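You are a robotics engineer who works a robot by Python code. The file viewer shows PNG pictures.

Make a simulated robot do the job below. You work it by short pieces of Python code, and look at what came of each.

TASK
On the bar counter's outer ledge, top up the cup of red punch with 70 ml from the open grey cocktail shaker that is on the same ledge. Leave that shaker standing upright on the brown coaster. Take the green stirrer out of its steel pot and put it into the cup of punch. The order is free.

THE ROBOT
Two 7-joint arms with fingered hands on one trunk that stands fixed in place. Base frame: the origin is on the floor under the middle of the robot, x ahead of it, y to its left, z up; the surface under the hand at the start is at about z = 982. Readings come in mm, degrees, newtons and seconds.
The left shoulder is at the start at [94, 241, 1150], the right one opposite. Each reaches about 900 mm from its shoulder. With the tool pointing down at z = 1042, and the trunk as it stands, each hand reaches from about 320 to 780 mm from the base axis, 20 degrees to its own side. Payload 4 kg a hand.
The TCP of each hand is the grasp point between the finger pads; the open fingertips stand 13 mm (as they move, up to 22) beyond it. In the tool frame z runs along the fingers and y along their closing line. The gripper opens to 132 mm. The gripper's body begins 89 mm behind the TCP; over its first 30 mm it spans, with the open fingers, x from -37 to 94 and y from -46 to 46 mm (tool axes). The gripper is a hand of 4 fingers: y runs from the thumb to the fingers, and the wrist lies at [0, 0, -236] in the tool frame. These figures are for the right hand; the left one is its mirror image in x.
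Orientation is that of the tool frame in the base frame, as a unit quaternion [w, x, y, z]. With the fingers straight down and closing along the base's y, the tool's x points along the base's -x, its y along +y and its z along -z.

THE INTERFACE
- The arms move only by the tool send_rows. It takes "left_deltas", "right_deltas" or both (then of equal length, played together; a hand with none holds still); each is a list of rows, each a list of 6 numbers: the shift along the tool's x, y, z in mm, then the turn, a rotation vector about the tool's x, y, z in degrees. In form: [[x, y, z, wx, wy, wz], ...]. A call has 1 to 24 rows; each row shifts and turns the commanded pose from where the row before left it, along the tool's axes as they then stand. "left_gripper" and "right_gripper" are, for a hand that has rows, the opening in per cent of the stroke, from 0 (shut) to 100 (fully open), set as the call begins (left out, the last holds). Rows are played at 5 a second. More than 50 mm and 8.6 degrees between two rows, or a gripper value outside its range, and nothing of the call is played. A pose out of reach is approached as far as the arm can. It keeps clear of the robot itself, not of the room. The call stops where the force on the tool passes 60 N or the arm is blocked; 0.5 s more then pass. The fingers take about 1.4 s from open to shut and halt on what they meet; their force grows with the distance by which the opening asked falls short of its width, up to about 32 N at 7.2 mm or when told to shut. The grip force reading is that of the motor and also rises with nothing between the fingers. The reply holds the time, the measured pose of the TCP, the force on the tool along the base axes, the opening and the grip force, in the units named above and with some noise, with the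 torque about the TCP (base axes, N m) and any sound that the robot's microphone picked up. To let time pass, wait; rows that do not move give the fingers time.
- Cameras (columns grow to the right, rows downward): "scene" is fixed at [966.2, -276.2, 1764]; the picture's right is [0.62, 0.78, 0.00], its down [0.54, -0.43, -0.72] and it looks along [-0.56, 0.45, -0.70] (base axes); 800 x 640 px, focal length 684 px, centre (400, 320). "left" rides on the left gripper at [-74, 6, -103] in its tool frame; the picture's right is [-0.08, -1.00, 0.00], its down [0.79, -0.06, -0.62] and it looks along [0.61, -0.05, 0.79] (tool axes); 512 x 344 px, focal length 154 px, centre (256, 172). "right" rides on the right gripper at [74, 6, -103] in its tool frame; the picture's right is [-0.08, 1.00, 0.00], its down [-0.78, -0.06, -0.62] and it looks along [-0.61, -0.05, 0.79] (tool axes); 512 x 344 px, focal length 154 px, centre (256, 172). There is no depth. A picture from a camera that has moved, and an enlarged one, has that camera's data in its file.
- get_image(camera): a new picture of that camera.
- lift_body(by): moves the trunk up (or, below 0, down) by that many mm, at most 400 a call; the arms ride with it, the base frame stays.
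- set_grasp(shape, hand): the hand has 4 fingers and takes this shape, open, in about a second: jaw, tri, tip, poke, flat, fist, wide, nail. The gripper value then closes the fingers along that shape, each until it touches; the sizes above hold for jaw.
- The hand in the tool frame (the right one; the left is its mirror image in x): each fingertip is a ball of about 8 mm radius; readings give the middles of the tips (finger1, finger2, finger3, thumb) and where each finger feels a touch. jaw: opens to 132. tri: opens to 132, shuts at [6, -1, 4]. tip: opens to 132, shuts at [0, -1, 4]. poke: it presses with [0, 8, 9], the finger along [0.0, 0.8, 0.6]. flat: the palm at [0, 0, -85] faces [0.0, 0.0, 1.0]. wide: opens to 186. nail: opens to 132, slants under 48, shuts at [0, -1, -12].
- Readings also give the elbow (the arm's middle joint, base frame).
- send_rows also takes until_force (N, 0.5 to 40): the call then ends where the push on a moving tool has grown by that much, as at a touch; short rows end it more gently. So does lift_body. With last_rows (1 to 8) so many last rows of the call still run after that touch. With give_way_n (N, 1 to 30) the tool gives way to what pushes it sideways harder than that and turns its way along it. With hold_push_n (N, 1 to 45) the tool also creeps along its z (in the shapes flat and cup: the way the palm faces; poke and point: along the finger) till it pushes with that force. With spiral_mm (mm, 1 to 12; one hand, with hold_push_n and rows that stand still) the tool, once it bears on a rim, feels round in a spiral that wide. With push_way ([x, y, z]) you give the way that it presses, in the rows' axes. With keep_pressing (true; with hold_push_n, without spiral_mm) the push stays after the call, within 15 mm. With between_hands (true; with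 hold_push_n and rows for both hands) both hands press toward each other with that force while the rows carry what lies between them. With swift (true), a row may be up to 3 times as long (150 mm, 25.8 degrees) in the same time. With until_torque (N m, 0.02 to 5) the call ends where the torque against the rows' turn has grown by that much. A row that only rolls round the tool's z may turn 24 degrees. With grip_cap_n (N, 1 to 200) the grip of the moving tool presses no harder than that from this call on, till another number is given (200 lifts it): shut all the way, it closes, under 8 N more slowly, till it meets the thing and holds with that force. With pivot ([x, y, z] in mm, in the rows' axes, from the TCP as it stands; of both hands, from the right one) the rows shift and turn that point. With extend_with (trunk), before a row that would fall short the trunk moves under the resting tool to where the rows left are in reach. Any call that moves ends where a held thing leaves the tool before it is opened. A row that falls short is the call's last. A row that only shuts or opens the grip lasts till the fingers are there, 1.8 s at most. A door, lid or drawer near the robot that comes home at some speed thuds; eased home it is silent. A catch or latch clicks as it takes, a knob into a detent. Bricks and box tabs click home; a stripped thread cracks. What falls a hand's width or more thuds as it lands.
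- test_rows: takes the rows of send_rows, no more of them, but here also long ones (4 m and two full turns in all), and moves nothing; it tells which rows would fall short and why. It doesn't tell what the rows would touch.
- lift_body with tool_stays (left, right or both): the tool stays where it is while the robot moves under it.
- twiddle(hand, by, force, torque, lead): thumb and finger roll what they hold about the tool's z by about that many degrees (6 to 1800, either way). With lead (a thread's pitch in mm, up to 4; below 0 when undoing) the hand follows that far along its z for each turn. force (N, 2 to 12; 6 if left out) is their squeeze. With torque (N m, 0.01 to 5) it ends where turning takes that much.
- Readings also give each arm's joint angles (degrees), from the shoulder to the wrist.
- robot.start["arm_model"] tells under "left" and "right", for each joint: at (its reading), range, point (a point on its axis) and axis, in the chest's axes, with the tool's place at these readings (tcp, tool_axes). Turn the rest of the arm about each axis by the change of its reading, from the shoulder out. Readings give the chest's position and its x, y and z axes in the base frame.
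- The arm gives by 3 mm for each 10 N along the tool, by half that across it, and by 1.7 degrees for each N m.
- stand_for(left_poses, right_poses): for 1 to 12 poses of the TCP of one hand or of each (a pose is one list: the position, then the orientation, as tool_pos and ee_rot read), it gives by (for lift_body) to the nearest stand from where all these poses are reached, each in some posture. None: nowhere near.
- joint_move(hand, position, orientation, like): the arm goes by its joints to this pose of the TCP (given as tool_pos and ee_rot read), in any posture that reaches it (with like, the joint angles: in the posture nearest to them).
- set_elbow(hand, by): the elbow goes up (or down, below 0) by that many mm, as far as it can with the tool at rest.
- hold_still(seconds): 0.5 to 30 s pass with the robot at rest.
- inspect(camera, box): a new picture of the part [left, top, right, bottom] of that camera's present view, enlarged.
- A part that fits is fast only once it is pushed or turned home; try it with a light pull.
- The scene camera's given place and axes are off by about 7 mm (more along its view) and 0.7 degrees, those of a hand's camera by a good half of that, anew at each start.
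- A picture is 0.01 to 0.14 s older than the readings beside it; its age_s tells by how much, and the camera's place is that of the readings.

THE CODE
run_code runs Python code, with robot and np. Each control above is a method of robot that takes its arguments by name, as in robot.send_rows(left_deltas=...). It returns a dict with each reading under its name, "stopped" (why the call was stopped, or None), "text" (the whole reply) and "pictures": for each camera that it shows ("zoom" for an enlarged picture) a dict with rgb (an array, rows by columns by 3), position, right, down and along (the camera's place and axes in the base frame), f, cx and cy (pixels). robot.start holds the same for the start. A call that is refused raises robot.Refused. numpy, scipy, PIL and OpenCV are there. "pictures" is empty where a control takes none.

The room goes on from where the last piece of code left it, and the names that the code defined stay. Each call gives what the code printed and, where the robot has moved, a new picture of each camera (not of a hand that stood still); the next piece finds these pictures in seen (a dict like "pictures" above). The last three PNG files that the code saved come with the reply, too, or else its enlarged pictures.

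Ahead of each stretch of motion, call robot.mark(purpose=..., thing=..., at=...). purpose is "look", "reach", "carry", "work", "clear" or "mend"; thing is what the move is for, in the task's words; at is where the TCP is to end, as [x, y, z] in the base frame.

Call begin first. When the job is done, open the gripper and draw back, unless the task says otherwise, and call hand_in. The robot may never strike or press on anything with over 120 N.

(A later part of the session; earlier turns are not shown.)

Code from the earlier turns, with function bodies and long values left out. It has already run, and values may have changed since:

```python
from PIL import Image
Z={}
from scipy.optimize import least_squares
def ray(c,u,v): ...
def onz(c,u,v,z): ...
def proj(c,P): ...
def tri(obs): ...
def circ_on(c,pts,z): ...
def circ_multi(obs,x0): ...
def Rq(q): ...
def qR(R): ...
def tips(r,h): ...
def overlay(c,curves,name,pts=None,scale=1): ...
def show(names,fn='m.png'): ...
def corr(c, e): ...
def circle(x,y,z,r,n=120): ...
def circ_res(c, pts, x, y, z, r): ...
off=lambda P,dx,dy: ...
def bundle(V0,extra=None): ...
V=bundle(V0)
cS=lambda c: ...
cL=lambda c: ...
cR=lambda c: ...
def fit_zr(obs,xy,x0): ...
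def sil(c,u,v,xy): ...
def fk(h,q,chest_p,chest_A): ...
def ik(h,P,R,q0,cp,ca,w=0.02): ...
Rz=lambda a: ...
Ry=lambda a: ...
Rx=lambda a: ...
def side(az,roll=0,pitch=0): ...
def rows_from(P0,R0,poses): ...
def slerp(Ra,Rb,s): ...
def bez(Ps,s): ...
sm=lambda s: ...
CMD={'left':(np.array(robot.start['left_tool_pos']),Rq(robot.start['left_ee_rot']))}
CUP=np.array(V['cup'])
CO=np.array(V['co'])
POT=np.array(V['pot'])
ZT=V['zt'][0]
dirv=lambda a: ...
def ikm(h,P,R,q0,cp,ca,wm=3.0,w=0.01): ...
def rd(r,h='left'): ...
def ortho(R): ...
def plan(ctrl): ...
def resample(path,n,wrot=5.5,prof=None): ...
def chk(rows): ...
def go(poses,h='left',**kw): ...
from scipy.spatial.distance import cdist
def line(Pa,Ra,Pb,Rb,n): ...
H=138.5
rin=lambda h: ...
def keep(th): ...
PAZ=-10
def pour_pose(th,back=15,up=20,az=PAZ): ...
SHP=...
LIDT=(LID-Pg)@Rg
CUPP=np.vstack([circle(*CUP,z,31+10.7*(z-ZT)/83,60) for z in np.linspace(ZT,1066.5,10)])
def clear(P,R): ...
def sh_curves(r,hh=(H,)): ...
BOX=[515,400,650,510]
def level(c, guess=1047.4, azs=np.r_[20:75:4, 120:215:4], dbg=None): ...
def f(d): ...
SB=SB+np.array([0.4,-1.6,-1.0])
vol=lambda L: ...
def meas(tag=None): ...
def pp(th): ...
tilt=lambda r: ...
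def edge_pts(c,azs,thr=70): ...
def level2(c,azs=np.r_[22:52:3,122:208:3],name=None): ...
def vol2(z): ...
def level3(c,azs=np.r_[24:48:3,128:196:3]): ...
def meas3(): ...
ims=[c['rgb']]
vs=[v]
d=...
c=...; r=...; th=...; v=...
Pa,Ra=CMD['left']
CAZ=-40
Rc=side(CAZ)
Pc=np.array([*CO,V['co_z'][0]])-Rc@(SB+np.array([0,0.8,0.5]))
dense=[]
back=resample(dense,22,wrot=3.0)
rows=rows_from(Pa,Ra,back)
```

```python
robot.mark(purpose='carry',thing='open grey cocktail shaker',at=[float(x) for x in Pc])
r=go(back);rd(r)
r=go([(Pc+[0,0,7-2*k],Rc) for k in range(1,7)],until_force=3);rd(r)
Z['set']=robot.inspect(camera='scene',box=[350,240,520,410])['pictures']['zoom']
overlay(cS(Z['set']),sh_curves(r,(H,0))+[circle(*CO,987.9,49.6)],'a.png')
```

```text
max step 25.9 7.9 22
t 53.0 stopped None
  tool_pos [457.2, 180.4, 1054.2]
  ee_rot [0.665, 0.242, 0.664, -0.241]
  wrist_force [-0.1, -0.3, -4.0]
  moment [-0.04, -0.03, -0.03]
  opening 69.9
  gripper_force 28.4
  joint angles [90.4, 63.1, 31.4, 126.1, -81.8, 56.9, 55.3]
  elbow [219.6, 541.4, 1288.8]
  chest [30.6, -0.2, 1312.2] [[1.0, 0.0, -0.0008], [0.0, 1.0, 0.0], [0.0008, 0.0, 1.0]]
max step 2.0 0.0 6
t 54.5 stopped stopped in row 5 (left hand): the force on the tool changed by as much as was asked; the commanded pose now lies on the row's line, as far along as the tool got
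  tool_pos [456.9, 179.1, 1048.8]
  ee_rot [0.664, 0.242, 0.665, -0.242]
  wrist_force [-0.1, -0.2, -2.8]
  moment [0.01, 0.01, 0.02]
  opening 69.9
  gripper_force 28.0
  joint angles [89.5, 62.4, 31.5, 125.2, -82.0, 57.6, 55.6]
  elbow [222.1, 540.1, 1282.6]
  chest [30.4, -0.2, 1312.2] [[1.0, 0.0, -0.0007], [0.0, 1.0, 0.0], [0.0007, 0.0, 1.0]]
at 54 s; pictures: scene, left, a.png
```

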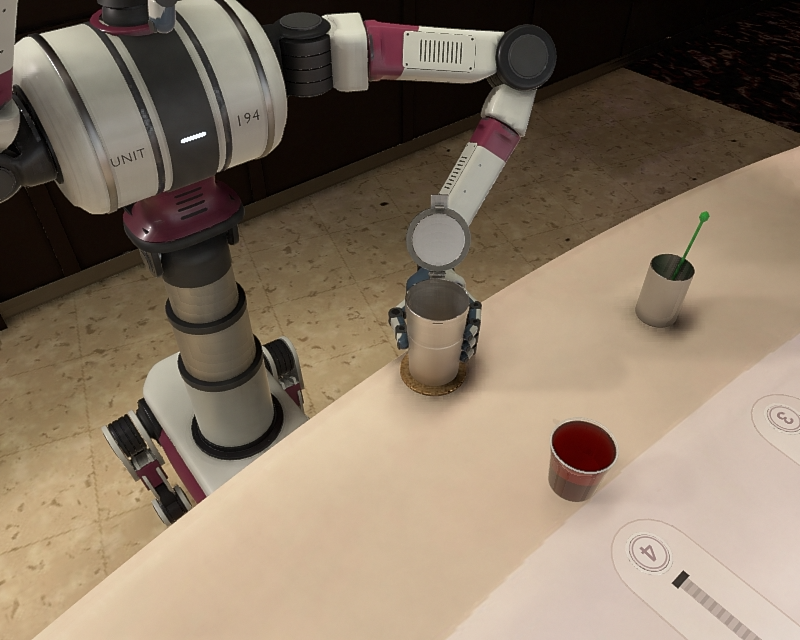

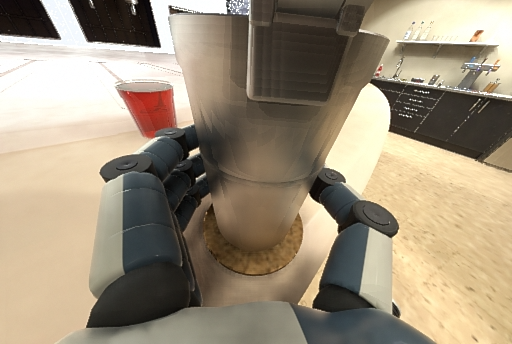

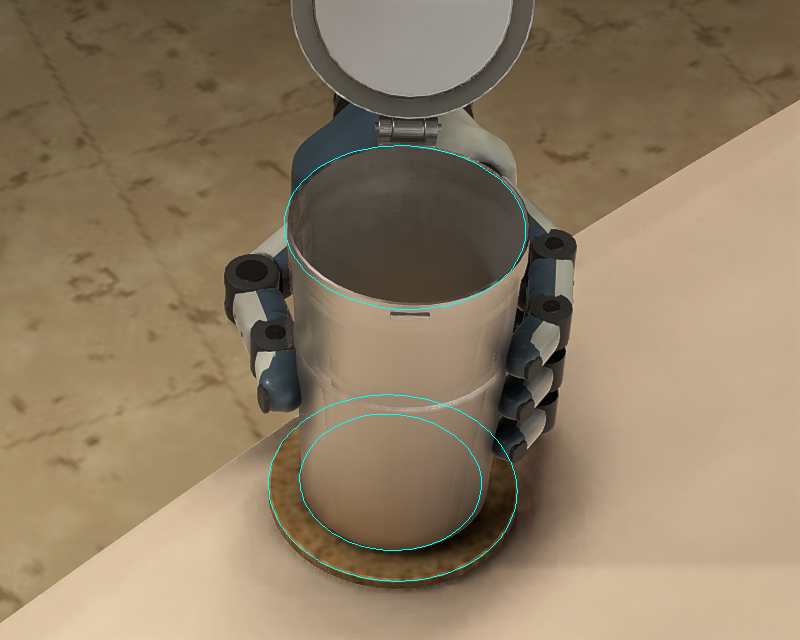

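```python
Z['pot2']=robot.inspect(camera='scene',box=[630,205,750,301])['pictures']['zoom']
Z['r_pot2']=robot.inspect(camera='right',box=[380,70,470,130])['pictures']['zoom']
def green_pts(c):
    im=np.array(c['rgb']).astype(float);m=(im[...,1]>1.45*im[...,0])&(im[...,1]>1.4*im[...,2])&(im[...,1]>55)
    v,u=np.nonzero(m);return np.stack([u,v],1).astype(float)
# rod as a line: planes from three views
obs=[(cS(Z['pot']),[(497,106),(458,183),(417,266),(370,360)]),(cL(Z['l_pot']),[(100,166.5),(170,169),(240,170.5),(380,175)]),(cR(Z['r_pot']),off([(800,521),(900,541),(1020,564)],512,344))]
def f(q):
    A=np.array([q[0],q[1],990.]);B=np.array([q[2],q[3],1150.]);o=[]
    for c,pts in obs:
        for u,v in pts:
            p,d=ray(c,u,v);n=np.cross(d,B-A);o.append((A-p)@n/np.linalg.norm(n))
    return o
s=least_squares(f,[580,550,578,599]);print(s.x,np.round(s.fun,1))
A=np.array([*s.x[:2],990.]);B=np.array([*s.x[2:],1150.]);U=(B-A)/np.linalg.norm(B-A);print(U,np.degrees(np.arccos(U[2])))
def along_rod(c,u,v):
    p,d=ray(c,u,v);t=np.linalg.lstsq(np.stack([U,-d],1),p-A,rcond=None)[0];return t[0].round(1),(A+U*t[0]).round(1)
print('knob low',along_rod(cS(Z['pot']),498,102),along_rod(cL(Z['l_pot']),97,166),'top',along_rod(cS(Z['pot']),521,55))
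overlay(cS(Z['pot2']),[np.array([A,B]),circle(*POT,1083,32.5)],'a.png')
Image.fromarray(Z['r_pot2']['rgb']).save('b.png')
```

```text
[582.64349074 546.58317744 578.39681082 597.54251315] [ 0.1  0.1 -0.2 -0.4  0.   0.2  0.1  0.5 -0.3 -0.3  0.2]
[-0.02528194  0.30337835  0.95253472] 17.72387240134518
knob low (np.float64(162.9), array([ 578.5,  596. , 1145.2])) (np.float64(162.1), array([ 578.5,  595.8, 1144.4])) top (np.float64(179.9), array([ 578.1,  601.2, 1161.4]))
at 54 s; pictures: a.png, b.png
```

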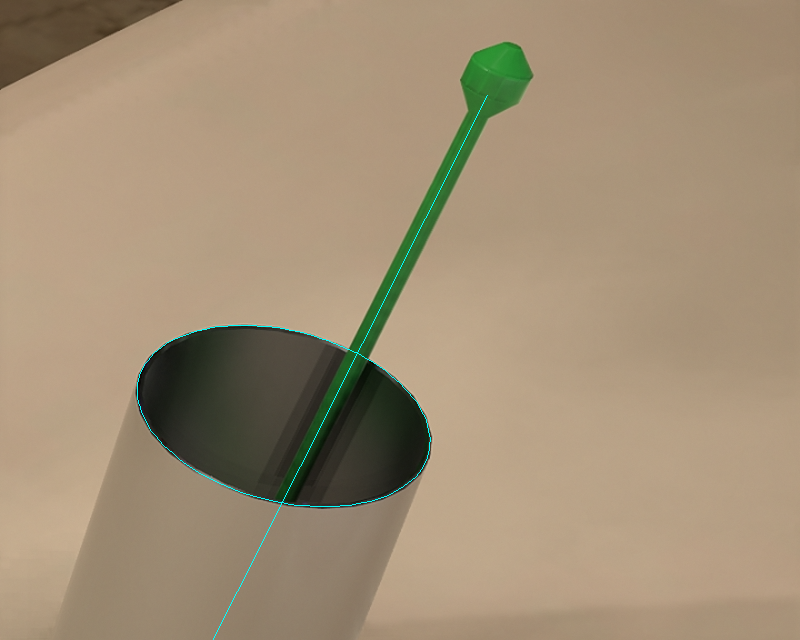

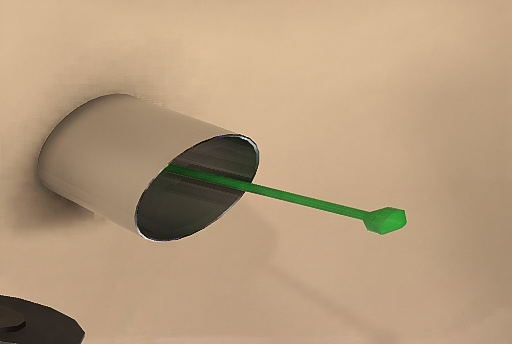

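```python
Z['l_cup']=robot.inspect(camera='left',box=[100,72,200,140])['pictures']['zoom']
overlay(cL(Z['l_cup']),[circle(*CUP,1065.5,40.5),circle(*CUP,ZT,30.6)],'a.png',scale=2)
def frame(U,az):
    x=-np.array(U)/np.linalg.norm(U);z=dirv(az);z=z-(z@x)*x;z/=np.linalg.norm(z);return np.stack([x,np.cross(z,x),z],1)
Rs=frame(U,15);Ps=A+U*134-Rs@np.array([0,-1,3.0]);print(Ps,Rs.round(2))
Pn=CMD['left'][0]+[0,0,-1.0]
Pb=Pn-72*dirv(CAZ)+[0,0,4]
Ppre=Ps-70*Rs[:,2]
dense=[(bez([Pb,Pb+[-25,110,0],Ppre-60*Rs[:,2]+[0,-60,0],Ppre],s),slerp(Rc,Rs,sm((s-.1)/.85))) for s in np.linspace(0,1,60)]
topot=resample(dense,16,wrot=4)
# obstacles: the shaker as it now stands
Pq,Rq_=np.array(r['left_tool_pos']),Rq(r['left_ee_rot'])
SH2=Pq+SHP@Rq_.T;LID2=Pq+LIDT@Rq_.T
POTP=np.vstack([circle(*POT,z,32.5,40) for z in np.linspace(ZT,1083,10)]);ROD=np.array([A+U*s_ for s_ in np.linspace(90,180,30)])
def hand_pts(op):
    y=op/2
    return np.array([(x,yy,z) for x in(-31,0,31) for yy in(y,y+18) for z in(13,-15)]+[(x,yy,z) for x in(-13,13) for yy in(-y-2,-y-22) for z in(13,-15)]+[(x,yy,z) for x in(-40,0,37) for yy in(-60,0,60) for z in(-70,-100,-138)]+[(-94,yy,z) for yy in(-46,0,46) for z in(-89,-119)]+[(55*np.cos(t),55*np.sin(t),z) for t in np.linspace(0,6.28,12) for z in(-170,-205,-236,-280)],float)
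def cl2(P,R,op,obs): 
    W=P+hand_pts(op)@R.T;return [round(float(cdist(W,o).min())) for o in obs],round(float(W[:,2].min()))
for P,R in [(Pn,Rc),(Pb,Rc)]+topot+[(Ps,Rs)]: print(P.round(),cl2(P,R,110,[SH2,LID2,POTP,ROD]))
chk(rows_from(Pb,Rc,topot))
KAZ=-35;lean=28
Uc=np.sin(np.radians(lean))*dirv(KAZ+90)+np.array([0,0,np.cos(np.radians(lean))]);Rk=frame(Uc,KAZ)
Bk=np.array([*CUP,988])-7*dirv(KAZ+90);Pk=Bk+Uc*138-Rk@np.array([0,-1,3.0]);print(Pk,cl2(Pk,Rk,30,[SH2,LID2,POTP,CUPP]))
print(robot.test_rows(left_deltas=rows_from(*CMD['left'],[(Pb,Rc)]+topot+[(Ps,Rs),(Ps+125*U,Rs),(Pk+110*Uc,Rk),(Pk,Rk),(Pk-80*Rk[:,2],Rk)]))['text'])
```

```text
[ 576.10267874  587.42901849 1117.49445105] [[ 0.03 -0.25  0.97]
 [-0.3   0.92  0.24]
 [-0.95 -0.3  -0.05]]
[ 457.  179. 1048.] ([15, 29, 271, 323], 993)
[ 402.  225. 1052.] ([37, 69, 263, 317], 997)
[ 400.  231. 1052.] ([39, 71, 259, 312], 997)
[ 398.  249. 1053.] ([43, 78, 245, 298], 998)
[ 397.  276. 1056.] ([52, 80, 223, 275], 1001)
[ 399.  307. 1061.] ([65, 82, 197, 249], 1005)
[ 403.  336. 1068.] ([74, 83, 170, 222], 1010)
[ 409.  363. 1074.] ([85, 84, 147, 197], 1015)
[ 416.  388. 1081.] ([98, 88, 127, 176], 1022)
[ 424.  411. 1088.] ([114, 97, 112, 158], 1030)
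[ 433.  435. 1094.] ([133, 113, 99, 142], 1038)
[ 443.  458. 1101.] ([155, 134, 91, 129], 1047)
[ 454.  481. 1107.] ([178, 153, 85, 119], 1056)
[ 466.  505. 1113.] ([201, 177, 77, 110], 1063)
[ 480.  529. 1118.] ([224, 197, 70, 98], 1066)
[ 494.  551. 1120.] ([238, 208, 63, 89], 1068)
[ 505.  565. 1121.] ([249, 218, 51, 83], 1069)
[ 508.  570. 1121.] ([253, 222, 48, 82], 1069)
[ 576.  587. 1117.] ([263, 230, 39, 57], 1065)
max step 31.3 6.2 16
[ 742.84393572  250.75182068 1109.37729625] ([121, 133, 71, 19], 1049)
every row is in reach
left fingertips at the last pose, as now bent (base frame): [[709.0, 335.0, 1110.0], [702.0, 325.0, 1090.0], [695.0, 315.0, 1070.0], [656.0, 262.0, 1131.0]]
at 54 s; pictures: scene, a.png
```

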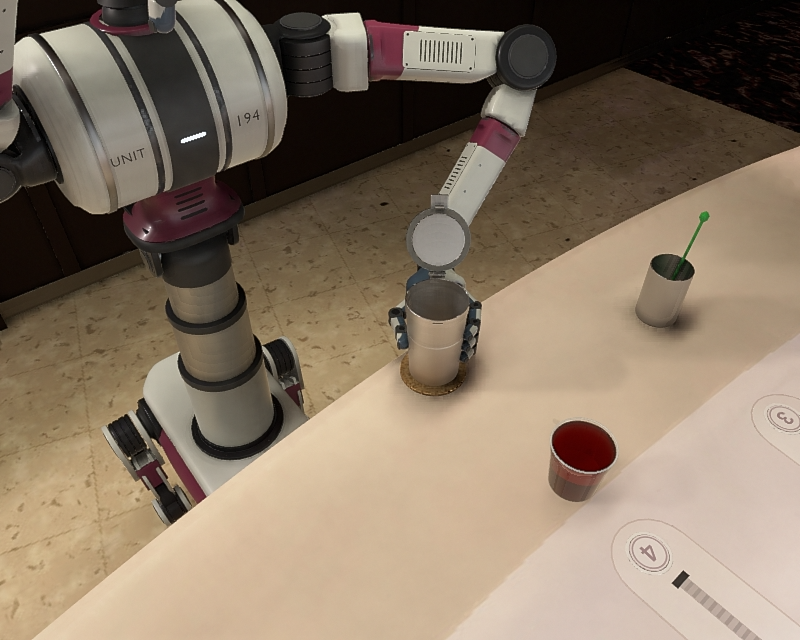

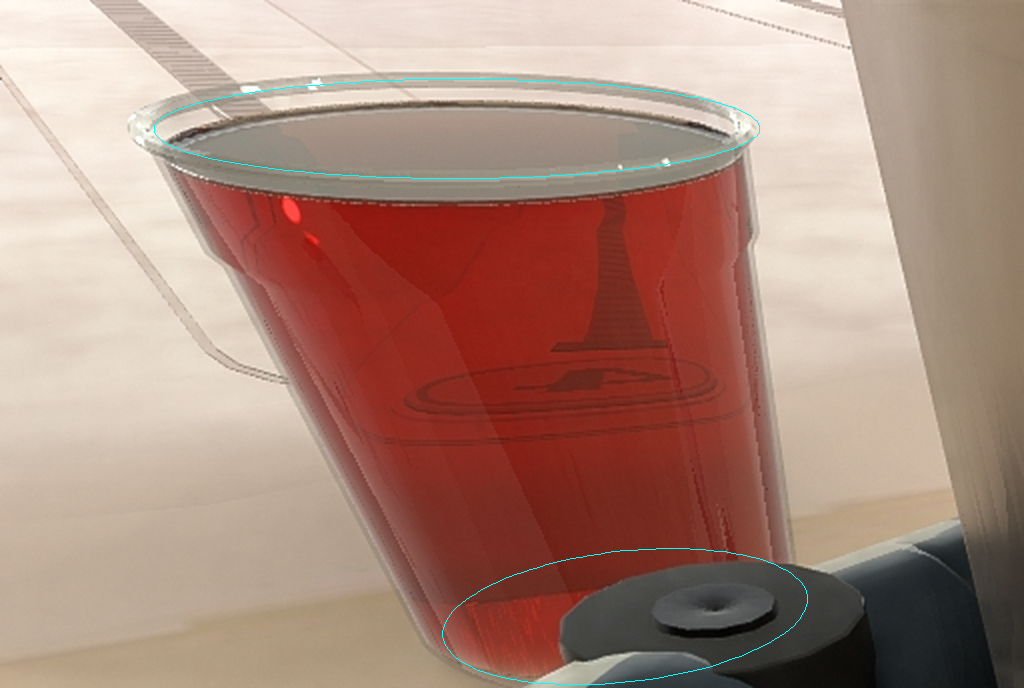

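```python
robot.mark(purpose='clear',thing='open grey cocktail shaker',at=[float(x) for x in Pb])
r=go([(Pn,Rc)]*4,left_gripper=84);rd(r);print(r.get('left_touch'))
if r['left_opening']>95:
    r=go(line(Pn,Rc,Pb,Rc,6));rd(r)
```

```text
max step 1.0 0.1 4
t 55.7 stopped None
  tool_pos [457.9, 181.1, 1047.9]
  ee_rot [0.665, 0.241, 0.665, -0.241]
  wrist_force [-1.3, 0.2, -0.1]
  moment [-0.01, 0.02, -0.03]
  opening 104.2
  gripper_force 0.1
  joint angles [89.3, 62.3, 31.5, 125.0, -82.1, 57.8, 55.6]
  elbow [224.4, 537.8, 1287.3]
  chest [30.2, -0.2, 1312.2] [[1.0, 0.0, -0.0005], [0.0, 1.0, 0.0], [0.0005, 0.0, 1.0]]
None
max step 17.4 0.0 6
t 57.6 stopped None
  tool_pos [401.0, 225.4, 1051.4]
  ee_rot [0.664, 0.242, 0.665, -0.24]
  wrist_force [0.5, -0.5, -0.1]
  moment [0.0, 0.04, -0.02]
  opening 111.2
  gripper_force 0.1
  joint angles [94.9, 76.0, 21.8, 129.0, -96.4, 54.4, 60.4]
  elbow [143.7, 569.4, 1293.0]
  chest [30.2, -0.2, 1312.2] [[1.0, 0.0, -0.0006], [0.0, 1.0, 0.0], [0.0006, 0.0, 1.0]]
at 58 s; pictures: scene, left
```

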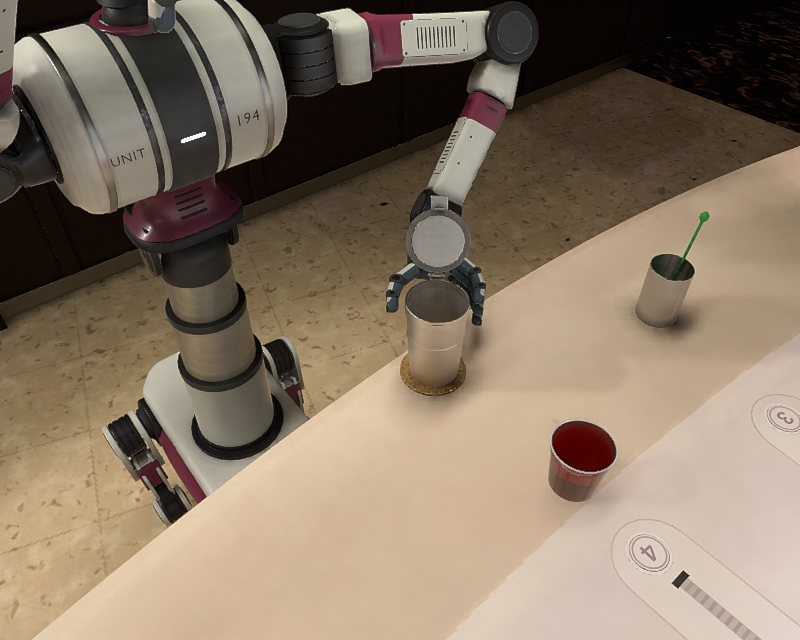

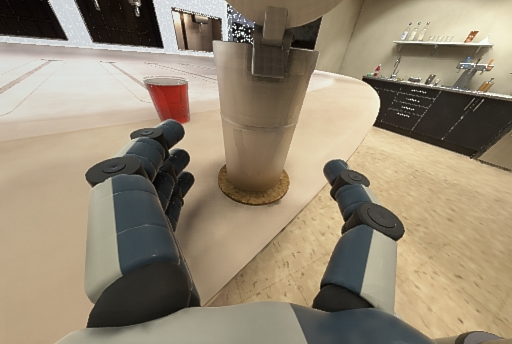

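```python
robot.mark(purpose='reach',thing='green stirrer',at=[float(x) for x in Ps])
r=go(topot,left_gripper=36);rd(r);print(r['left_fingertips'])
Z['l_st']=robot.inspect(camera='left',box=[150,30,360,200])['pictures']['zoom']
overlay(cL(Z['l_st']),[np.array([A,A+180*U]),circle(*POT,1083,32.5),circle(*POT,ZT,32.2)],'a.png',scale=2)
```

```text
max step 31.3 6.2 16
t 61.1 stopped None
  tool_pos [507.0, 569.9, 1122.7]
  ee_rot [0.689, -0.196, 0.698, -0.02]
  wrist_force [0.2, 1.0, -0.3]
  moment [0.01, 0.0, 0.02]
  opening 47.4
  gripper_force 0.1
  joint angles [120.2, 107.6, 34.4, 116.9, -44.9, 34.5, 47.6]
  elbow [-14.6, 571.9, 1250.6]
  chest [31.4, -1.6, 1313.9] [[1.0, 0.0, -0.0005], [0.0, 1.0, 0.0], [0.0005, 0.0, 1.0]]
[[-23.2, 32.2, 5.4], [-0.8, 31.8, 5.6], [23.1, 32.1, 5.0], [-0.2, -33.2, 3.1]]
at 61 s; pictures: scene, left, a.png
```

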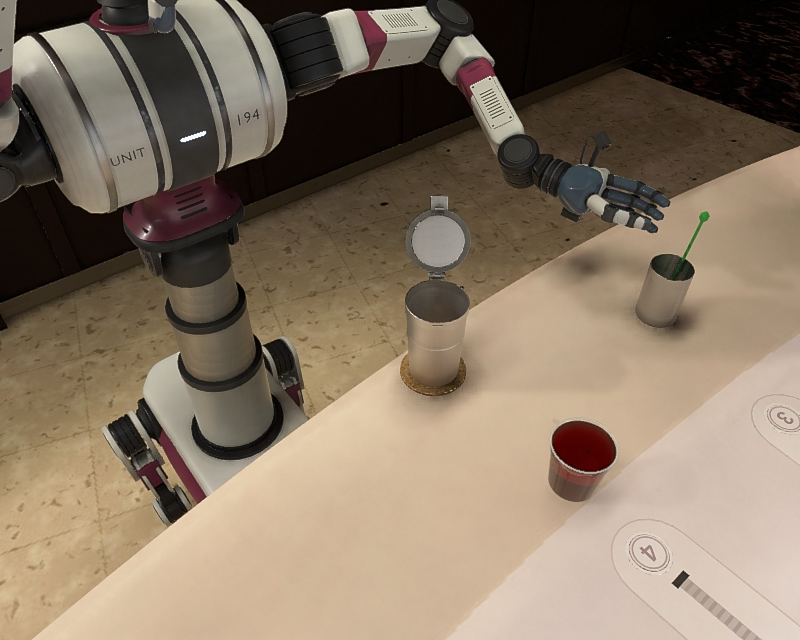

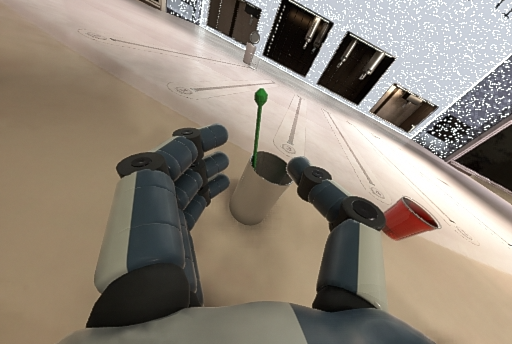

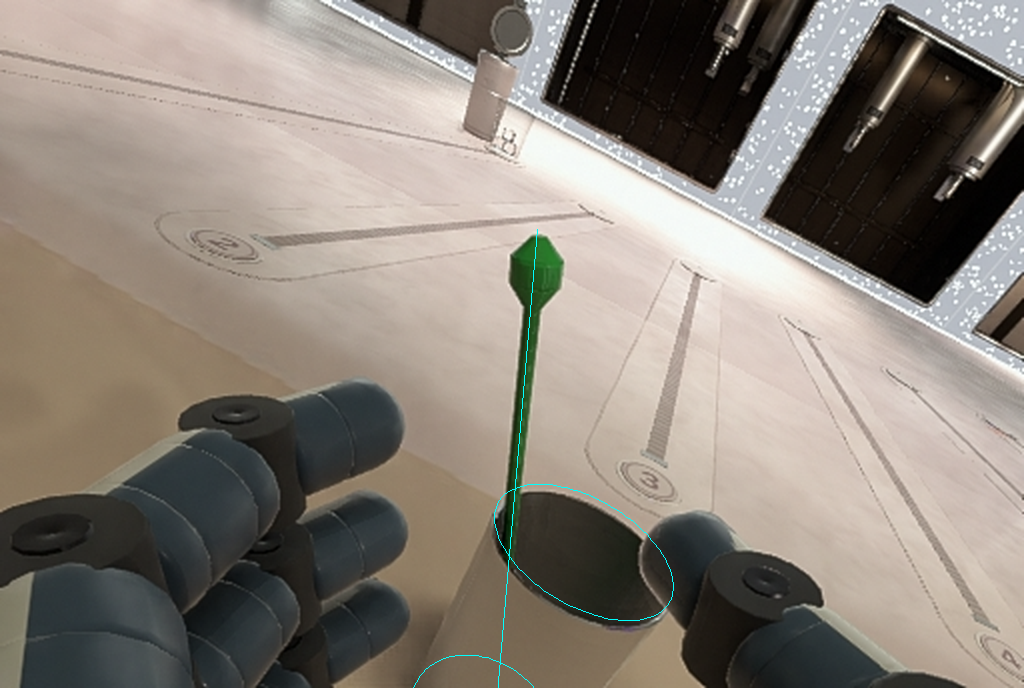

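```python
Z['s_st']=robot.inspect(camera='scene',box=[610,180,730,276])['pictures']['zoom']
overlay(cS(Z['s_st']),[np.array([A,A+180*U]),circle(*POT,1083,32.5)],'a.png',[(p,8) for p in tips(r,'left')])
print(tri([(cS(Z['pot']),512,77),(cL(Z['l_st']),537/2,271/2)]),V['knob'])
```

```text
(array([ 578.31403931,  598.08786962, 1153.42316646]), [0.9, 0.9]) [ 578.38967578  599.03247407 1154.00454292]
at 61 s; pictures: a.png
```

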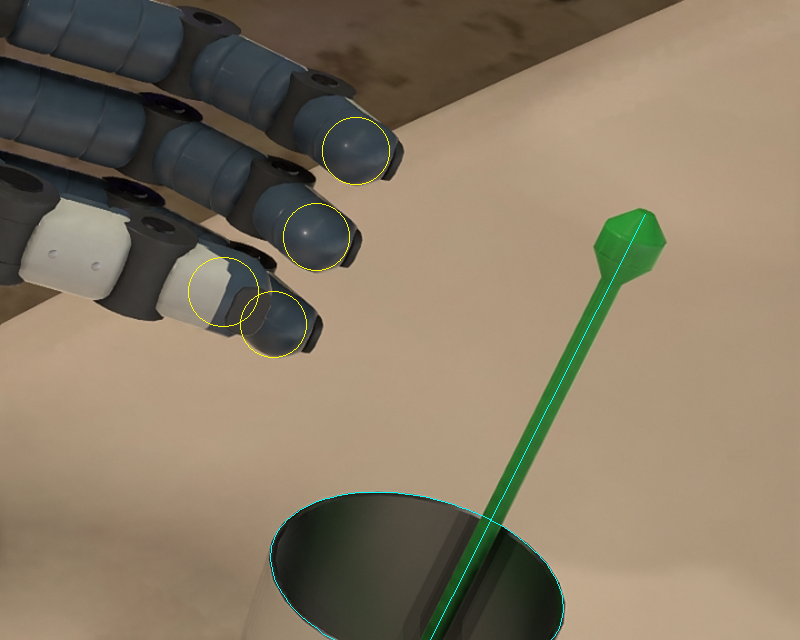

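```python
err=np.array(r['left_tool_pos'])-CMD['left'][0];print(err)
Ps2=A+U*134-Rs@np.array([0,0.7,4.0])-err*0.8
robot.mark(purpose='reach',thing='green stirrer',at=[float(x) for x in Ps2])
r=go(line(*CMD['left'],Ps2,Rs,7),left_gripper=20);rd(r)
Pm,Rm=np.array(r['left_tool_pos']),Rq(r['left_ee_rot']);rod_t=Rm.T@(A+U*134-Pm);print('rod in tool',rod_t.round(1))
if abs(rod_t[2]-4)<2 and abs(rod_t[1]-0.5)<2 and abs(rod_t[0])<2.5:
    r=robot.send_rows(left_deltas=[[0,0,0,0,0,0]],left_gripper=0,grip_cap_n=8);rd(r);print(r.get('left_touch'),r['left_fingertips'])
Z['s_st2']=robot.inspect(camera='scene',box=[630,195,750,291])['pictures']['zoom']
overlay(cS(Z['s_st2']),[np.array([A,A+180*U]),circle(*POT,1083,32.5)],'a.png')
```

```text
[-1.29282427 -0.53568507  1.59303498]
max step 14.9 0.0 7
t 62.9 stopped None
  tool_pos [575.6, 587.6, 1117.7]
  ee_rot [0.689, -0.195, 0.698, -0.02]
  wrist_force [0.5, -0.2, -0.7]
  moment [-0.02, 0.01, -0.01]
  opening 25.8
  gripper_force 0.1
  joint angles [124.4, 87.6, 21.8, 104.4, -45.8, 42.7, 65.8]
  elbow [89.1, 582.8, 1304.5]
  chest [31.5, -1.6, 1313.9] [[1.0, 0.0, -0.0006], [0.0, 1.0, 0.0], [0.0006, 0.0, 1.0]]
rod in tool [ 0.3 -1.2  3.5]
t 64.5 stopped None
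  tool_pos [575.4, 587.6, 1118.0]
  ee_rot [0.689, -0.196, 0.698, -0.02]
  wrist_force [-0.4, 0.1, -0.4]
  moment [-0.01, 0.02, 0.02]
  opening 0.8
  gripper_force 7.8
  joint angles [124.5, 87.6, 21.9, 104.5, -45.7, 42.7, 65.7]
  elbow [89.1, 582.8, 1304.5]
  chest [31.4, -1.6, 1313.9] [[1.0, 0.0, -0.0005], [0.0, 1.0, 0.0], [0.0005, 0.0, 1.0]]
[[-23.1, 2.6, 3.5], [-0.3, 1.3, 2.7], [23.5, 0.0, 2.9], [0.4, -4.0, 2.7]] [[-23.2, 9.3, 5.9], [0.1, 7.9, 5.2], [23.1, 6.9, 5.0], [0.7, -12.9, 3.7]]
at 64 s; pictures: scene, left, a.png
```

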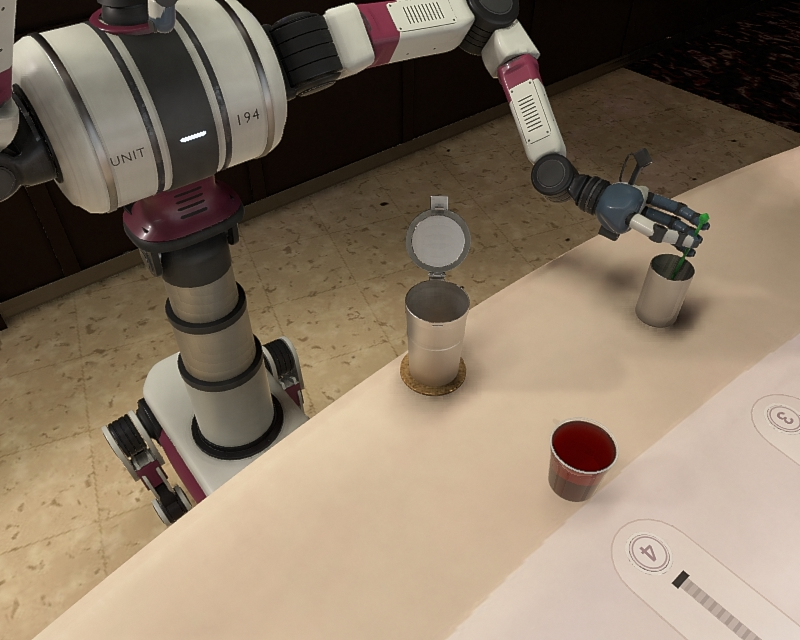

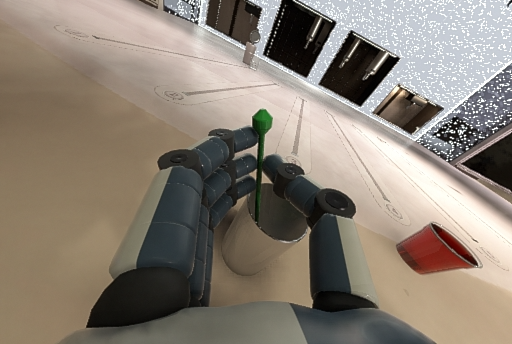

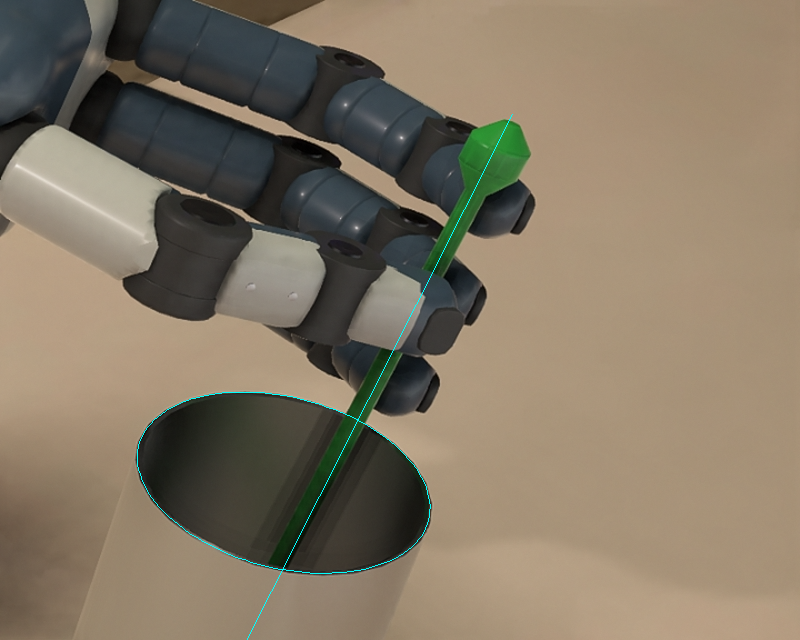

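```python
RP=np.array([0,-1.35,2.4]);RU=np.array([-1,0.056,0.0]);RU/=np.linalg.norm(RU);RB=RP-139*RU
KAZ=-35;LD=dirv(KAZ+90)
def stir_pose(b,zb,lean,side_off=0):
    Uc=np.sin(np.radians(lean))*LD+np.array([0,0,np.cos(np.radians(lean))])
    R=frame(Uc,KAZ)@frame(-np.array([1,0,0.]),90).T if False else None
    # rod frame in the tool: x=-RU, z near tool z
    x=-RU;z=np.array([0,0,1.]);z=z-(z@x)*x;z/=np.linalg.norm(z);Ft=np.stack([x,np.cross(z,x),z],1)
    R=frame(Uc,KAZ)@Ft.T
    return np.array([*CUP,zb])+b*LD+side_off*dirv(KAZ)-R@RB,R
Pa,Ra=CMD['left'];Pe,Re=stir_pose(2,1095,36)
ctrl=[Pa+[0,0,105],Pa+[0,0,150],Pa+[60,-90,150],Pe+[0,40,40],Pe]
dense=[(Pa+[0,0,z],Ra) for z in np.linspace(0,100,12)]+[(bez(ctrl,s),slerp(Ra,Re,sm((s-.15)/.8))) for s in np.linspace(0,1,60)]
tocup=resample(dense,24,wrot=4)
for P,R in tocup:
    rod=np.array([P+R@(RB+RU*s_) for s_ in np.linspace(0,184,47)])
    print(P.round(),'tip',rod[0].round(),'rod-pot',cdist(rod,POTP).min().round(),'rod-cup',cdist(rod,CUPP).min().round(),cl2(P,R,10,[SH2,LID2,POTP,CUPP]))
Pf,Rf=stir_pose(-23.5,987,36);print(Pf,cl2(Pf,Rf,10,[SH2,LID2,POTP,CUPP]))
chk(rows_from(Pa,Ra,tocup))
t1=robot.test_rows(left_deltas=rows_from(Pa,Ra,tocup))['text'];t2=robot.test_rows(left_deltas=rows_from(Pa,Ra,tocup[1::2]+[(Pf,Rf),(Pf-80*Rf[:,2]+[0,0,30],Rf)]))['text'];print(t1,t2)
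```

```text
[ 577.  586. 1120.] tip [585. 536. 991.] rod-pot 10.0 rod-cup 324.0 ([261, 228, 7, 316], 1071)
[ 577.  586. 1130.] tip [ 585.  536. 1000.] rod-pot 14.0 rod-cup 323.0 ([261, 227, 16, 317], 1080)
[ 577.  586. 1146.] tip [ 585.  536. 1016.] rod-pot 19.0 rod-cup 321.0 ([261, 224, 31, 320], 1096)
[ 577.  586. 1167.] tip [ 585.  536. 1037.] rod-pot 19.0 rod-cup 318.0 ([262, 221, 51, 325], 1117)
[ 577.  586. 1192.] tip [ 585.  536. 1062.] rod-pot 19.0 rod-cup 317.0 ([266, 219, 74, 333], 1142)
[ 577.  586. 1219.] tip [ 585.  536. 1090.] rod-pot 20.0 rod-cup 318.0 ([273, 221, 101, 343], 1170)
[ 584.  574. 1243.] tip [ 592.  525. 1113.] rod-pot 31.0 rod-cup 307.0 ([270, 211, 123, 341], 1193)
[ 598.  553. 1251.] tip [ 605.  501. 1122.] rod-pot 45.0 rod-cup 283.0 ([259, 199, 125, 326], 1201)
[ 612.  533. 1255.] tip [ 615.  478. 1127.] rod-pot 64.0 rod-cup 259.0 ([251, 193, 122, 313], 1204)
[ 625.  513. 1256.] tip [ 624.  455. 1130.] rod-pot 85.0 rod-cup 236.0 ([243, 190, 122, 301], 1205)
[ 637.  493. 1256.] tip [ 632.  433. 1131.] rod-pot 106.0 rod-cup 214.0 ([237, 187, 121, 289], 1204)
[ 650.  474. 1256.] tip [ 640.  411. 1132.] rod-pot 128.0 rod-cup 192.0 ([231, 184, 119, 277], 1202)
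[ 662.  454. 1255.] tip [ 648.  390. 1132.] rod-pot 149.0 rod-cup 170.0 ([225, 181, 118, 258], 1200)
[ 674.  435. 1253.] tip [ 656.  368. 1132.] rod-pot 170.0 rod-cup 150.0 ([219, 179, 118, 240], 1197)
[ 687.  415. 1250.] tip [ 664.  347. 1131.] rod-pot 190.0 rod-cup 129.0 ([214, 177, 118, 222], 1193)
[ 699.  395. 1247.] tip [ 671.  326. 1130.] rod-pot 211.0 rod-cup 109.0 ([208, 174, 116, 204], 1189)
[ 711.  374. 1244.] tip [ 679.  305. 1128.] rod-pot 231.0 rod-cup 91.0 ([203, 173, 118, 188], 1184)
[ 723.  353. 1239.] tip [ 687.  283. 1125.] rod-pot 251.0 rod-cup 73.0 ([197, 171, 123, 172], 1179)
[ 734.  332. 1234.] tip [ 694.  262. 1121.] rod-pot 271.0 rod-cup 58.0 ([192, 169, 119, 158], 1172)
[ 744.  313. 1228.] tip [ 701.  243. 1116.] rod-pot 289.0 rod-cup 49.0 ([186, 167, 112, 144], 1165)
[ 752.  295. 1221.] tip [ 707.  226. 1110.] rod-pot 304.0 rod-cup 46.0 ([179, 164, 106, 132], 1158)
[ 757.  282. 1215.] tip [ 711.  213. 1103.] rod-pot 315.0 rod-cup 47.0 ([172, 157, 103, 122], 1151)
[ 758.  274. 1209.] tip [ 713.  205. 1097.] rod-pot 321.0 rod-cup 48.0 ([166, 150, 102, 115], 1145)
[ 758.  272. 1207.] tip [ 713.  203. 1095.] rod-pot 323.0 rod-cup 49.0 ([164, 148, 102, 112], 1143)
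[ 743.71797851  250.95401507 1098.72215944] ([121, 136, 71, 7], 1035)
max step 27.6 4.3 24
every row is in reach
left fingertips at the last pose, as now bent (base frame): [[774.0, 285.0, 1222.0], [766.0, 274.0, 1203.0], [758.0, 263.0, 1184.0], [755.0, 261.0, 1214.0]] every row is in reach
left fingertips at the last pose, as now bent (base frame): [[694.0, 310.0, 1143.0], [686.0, 299.0, 1125.0], [678.0, 289.0, 1106.0], [675.0, 286.0, 1135.0]]
at 64 s; pictures: scene
```

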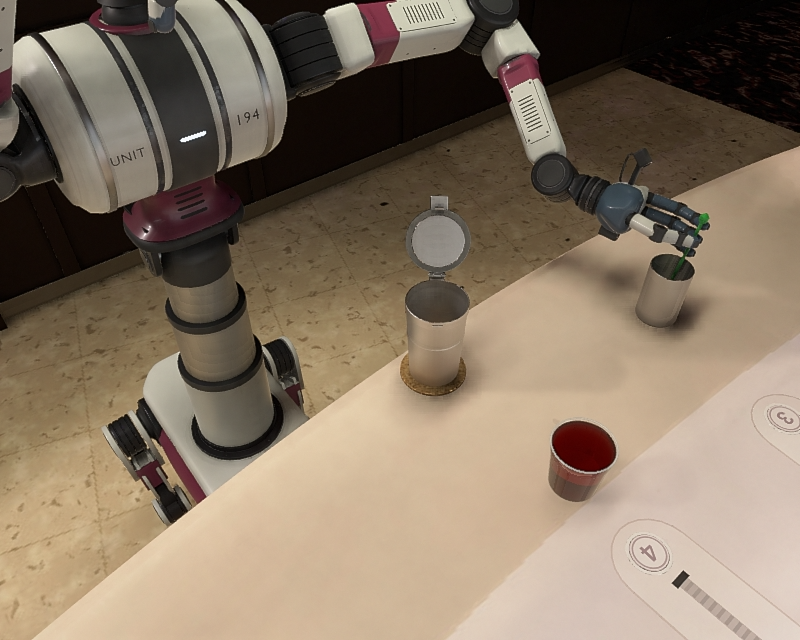

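```python
robot.mark(purpose='carry',thing='green stirrer',at=[float(x) for x in Pf])
r=go(tocup);rd(r);print(r.get('left_touch'))
def rod_line(r):
    P,R=np.array(r['left_tool_pos']),Rq(r['left_ee_rot']);return np.array([P+R@(RB+RU*s_) for s_ in (0,184)])
Z['s_in']=robot.inspect(camera='scene',box=[540,300,750,468])['pictures']['zoom']
Z['l_in']=robot.inspect(camera='left',box=[190,95,340,260])['pictures']['zoom']
overlay(cS(Z['s_in']),[rod_line(r),circle(*CUP,1065.5,40.5)],'a.png')
overlay(cL(Z['l_in']),[rod_line(r),circle(*CUP,1065.5,40.5)],'b.png',scale=2)
```

```text
max step 27.6 4.3 24
t 69.8 stopped None
  tool_pos [758.2, 270.7, 1207.2]
  ee_rot [0.588, 0.015, 0.707, -0.393]
  wrist_force [0.2, 1.0, -0.2]
  moment [-0.01, 0.0, 0.04]
  opening 0.1
  gripper_force 7.7
  joint angles [92.6, 53.4, 67.4, 78.4, -114.4, 22.5, 150.9]
  elbow [277.6, 500.5, 1311.1]
  chest [29.7, -0.8, 1313.3] [[1.0, 0.0, -0.0005], [0.0, 1.0, -0.0001], [0.0005, 0.0001, 1.0]]
[[-23.5, 2.7, 3.3], [0.0, 2.2, 1.3], [23.0, 0.1, 0.9], [0.2, -2.7, 1.7]]
at 70 s; pictures: scene, left, a.png, b.png
```

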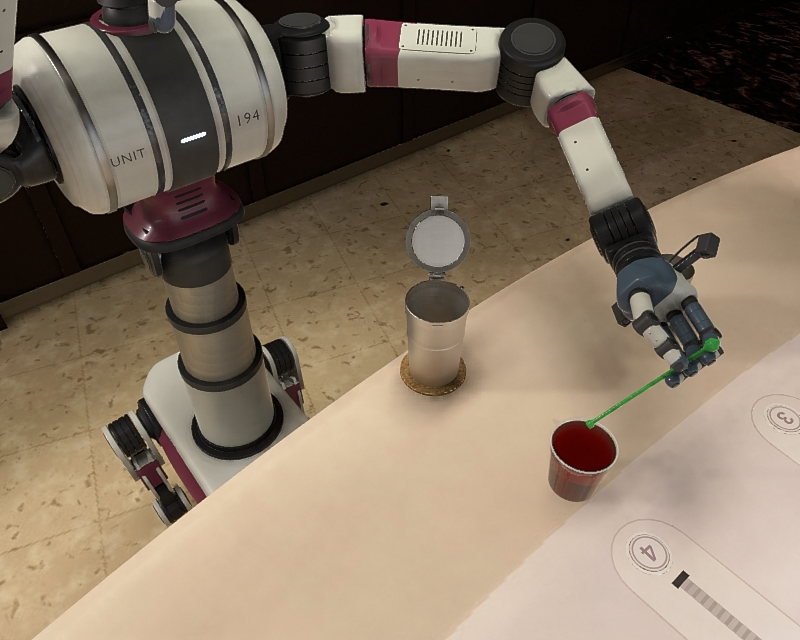

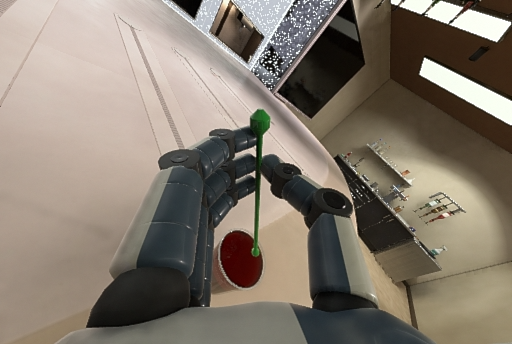

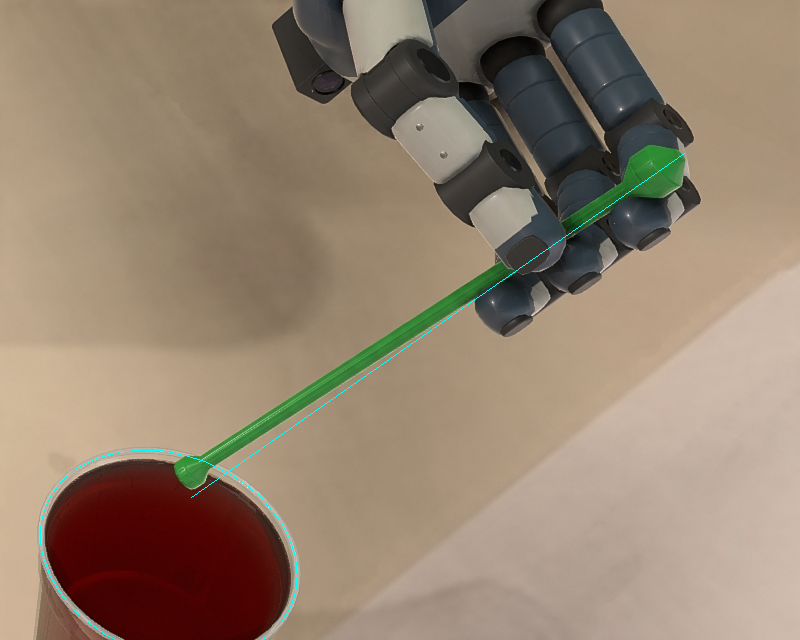

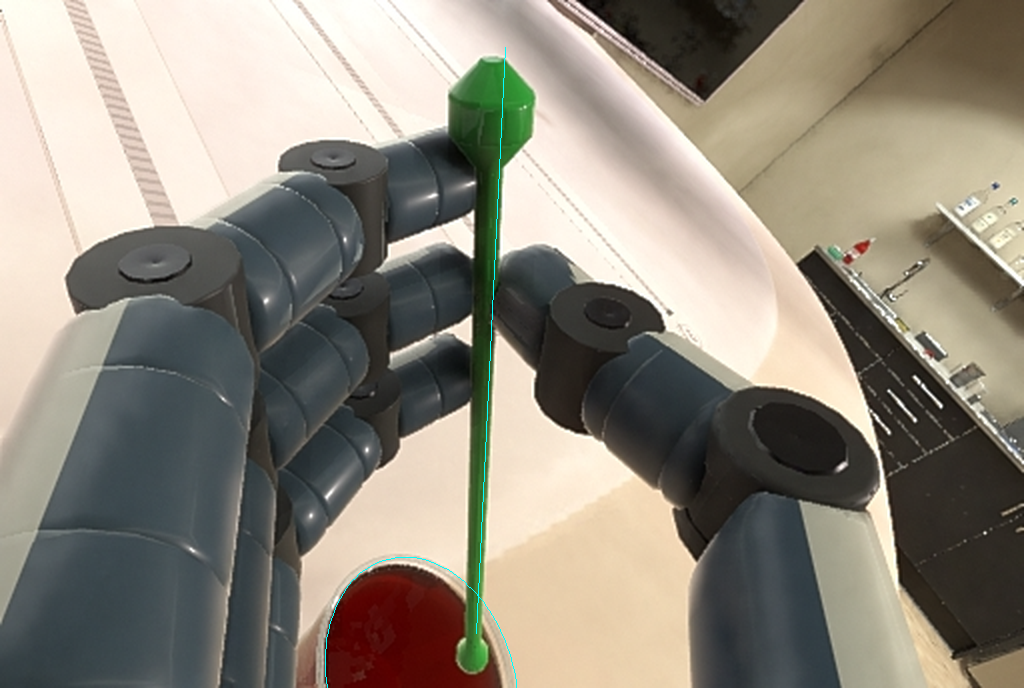

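```python
Pm,Rm=np.array(r['left_tool_pos']),Rq(r['left_ee_rot'])
ball,e1=tri([(cS(Z['s_in']),191,473),(cL(Z['l_in']),472/2,656/2)]);knob,e2=tri([(cS(Z['s_in']),657,171),(cL(Z['l_in']),492/2,113/2)])
print(ball,e1,knob,e2,np.linalg.norm(knob-ball))
bt,kt=Rm.T@(ball-Pm),Rm.T@(knob-Pm);print(bt,kt)
print('ball dia',33*np.linalg.norm(ball-cS(Z['s_in'])['position'])/Z['s_in']['f'])
RU=(kt-bt)/np.linalg.norm(kt-bt);RB=bt  # RB is now the middle of the ball
def gap(b,zb,lean):
    return 39.3-(b+(1066-zb)*np.tan(np.radians(lean)))-2.7/np.cos(np.radians(lean))
for b,lean in[(-21,35),(-21,36),(-20,35)]:print(b,lean,gap(b,991,lean))
Pf,Rf=stir_pose(-20.5,991.5,35.5);print(Pf,cl2(Pf,Rf,10,[SH2,LID2,POTP,CUPP]))
ft=Pf+np.array(r['left_fingertips'])@Rf.T;print(ft,cdist(ft,circle(*CUP,1065.3,40.5)).min(1)-8.5-1.3)
print(robot.test_rows(left_deltas=rows_from(*CMD['left'],[(Pf,Rf),(Pf-80*Rf[:,2]+[0,0,30],Rf)]))['text'])
```

```text
[ 707.29299775  208.41631278 1095.95754893] [0.2, 0.2] [ 770.65856075  287.63413337 1235.76689683] [0.0, 0.0] 172.73480087433694
[136.92611805  -7.78289408  -6.0272919 ] [-35.38736461   2.35091934   0.50577417]
ball dia 10.920944346822935
-21 35 4.488343244615837
-21 36 2.471926860348494
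-20 35 3.488343244615837
[ 746.17408673  248.82008562 1103.41548127] ([120, 132, 77, 10], 1036)
[[ 761.93298018  262.61030264 1118.28246454]
 [ 754.29134702  251.37729811 1099.28864839]
 [ 746.79510226  239.32287373 1081.04591923]
 [ 745.37847649  240.86332303 1108.08848174]] [56.01695223 32.71935933  9.71401085 34.58049324]
every row is in reach
left fingertips at the last pose, as now bent (base frame): [[695.0, 307.0, 1146.0], [687.0, 296.0, 1127.0], [680.0, 284.0, 1109.0], [678.0, 285.0, 1136.0]]
at 70 s; pictures: scene
```

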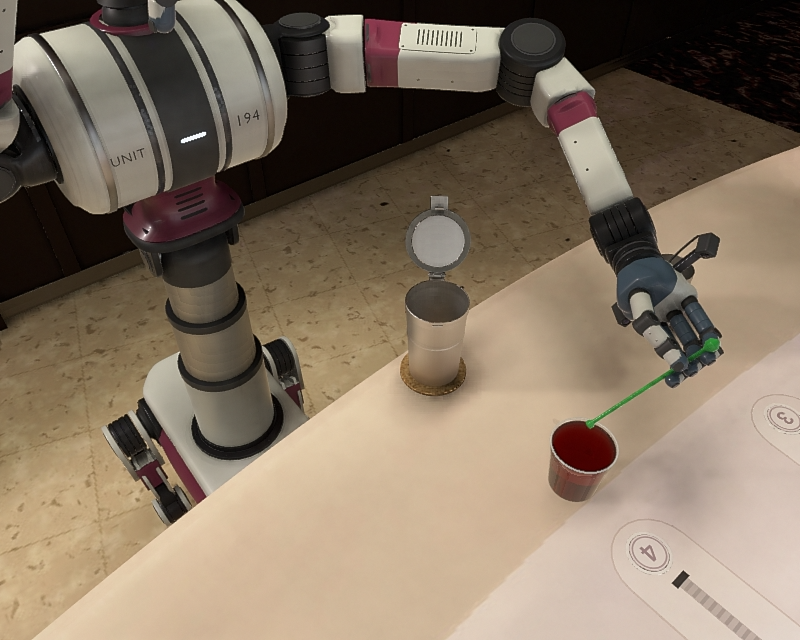

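```python
Pa,Ra=CMD['left']
P1,R1=stir_pose(-6,1060,35.5)
dense=[(bez([Pa,P1,Pf],s),slerp(Ra,Rf,sm(s/.5))) for s in np.linspace(0,1,40)]
ins=resample(dense,13)
for P,R in ins:
    b_=P+R@RB;u_=R@RU;x=b_+u_*(1066-b_[2])/u_[2];print(b_.round(),np.linalg.norm(b_[:2]-CUP).round(1),np.linalg.norm(x[:2]-CUP).round(1))
robot.mark(purpose='carry',thing='green stirrer',at=[float(x) for x in Pf])
r=go(ins);rd(r);print(r.get('left_touch'))
Z['s_in2']=robot.inspect(camera='scene',box=[530,360,720,512])['pictures']['zoom']
Z['l_in2']=robot.inspect(camera='left',box=[170,95,360,290])['pictures']['zoom']
overlay(cS(Z['s_in2']),[rod_line(r),circle(*CUP,1065.5,40.5)],'a.png')
overlay(cL(Z['l_in2']),[rod_line(r),circle(*CUP,1065.5,40.5)],'b.png',scale=2)
```

```text
[ 707.  208. 1094.] 8.9 19.3
[ 707.  207. 1088.] 7.3 16.2
[ 707.  204. 1079.] 5.2 11.4
[ 708.  201. 1070.] 4.0 6.0
[ 708.  198. 1060.] 5.0 1.5
[ 707.  195. 1050.] 7.3 4.5
[ 706.  193. 1039.] 9.8 9.2
[ 704.  191. 1029.] 12.2 14.1
[ 703.  189. 1019.] 14.5 19.0
[ 702.  187. 1009.] 16.8 24.0
[ 701.  186. 1000.] 18.7 28.5
[700. 185. 994.] 20.0 31.5
[700. 184. 992.] 20.5 32.6
max step 10.5 0.7 13
t 72.7 stopped None
  tool_pos [745.5, 247.7, 1102.9]
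  ee_rot [0.601, 0.009, 0.697, -0.389]
  wrist_force [-0.5, -0.4, 0.4]
  moment [0.01, -0.04, -0.03]
  opening 0.1
  gripper_force 7.7
  joint angles [75.4, 49.6, 75.4, 75.2, -105.6, 29.4, 133.3]
  elbow [286.3, 483.4, 1242.5]
  chest [29.6, -0.9, 1313.5] [[1.0, 0.0, -0.0004], [0.0, 1.0, 0.0], [0.0004, 0.0, 1.0]]
None
at 73 s; pictures: scene, left, a.png, b.png
```

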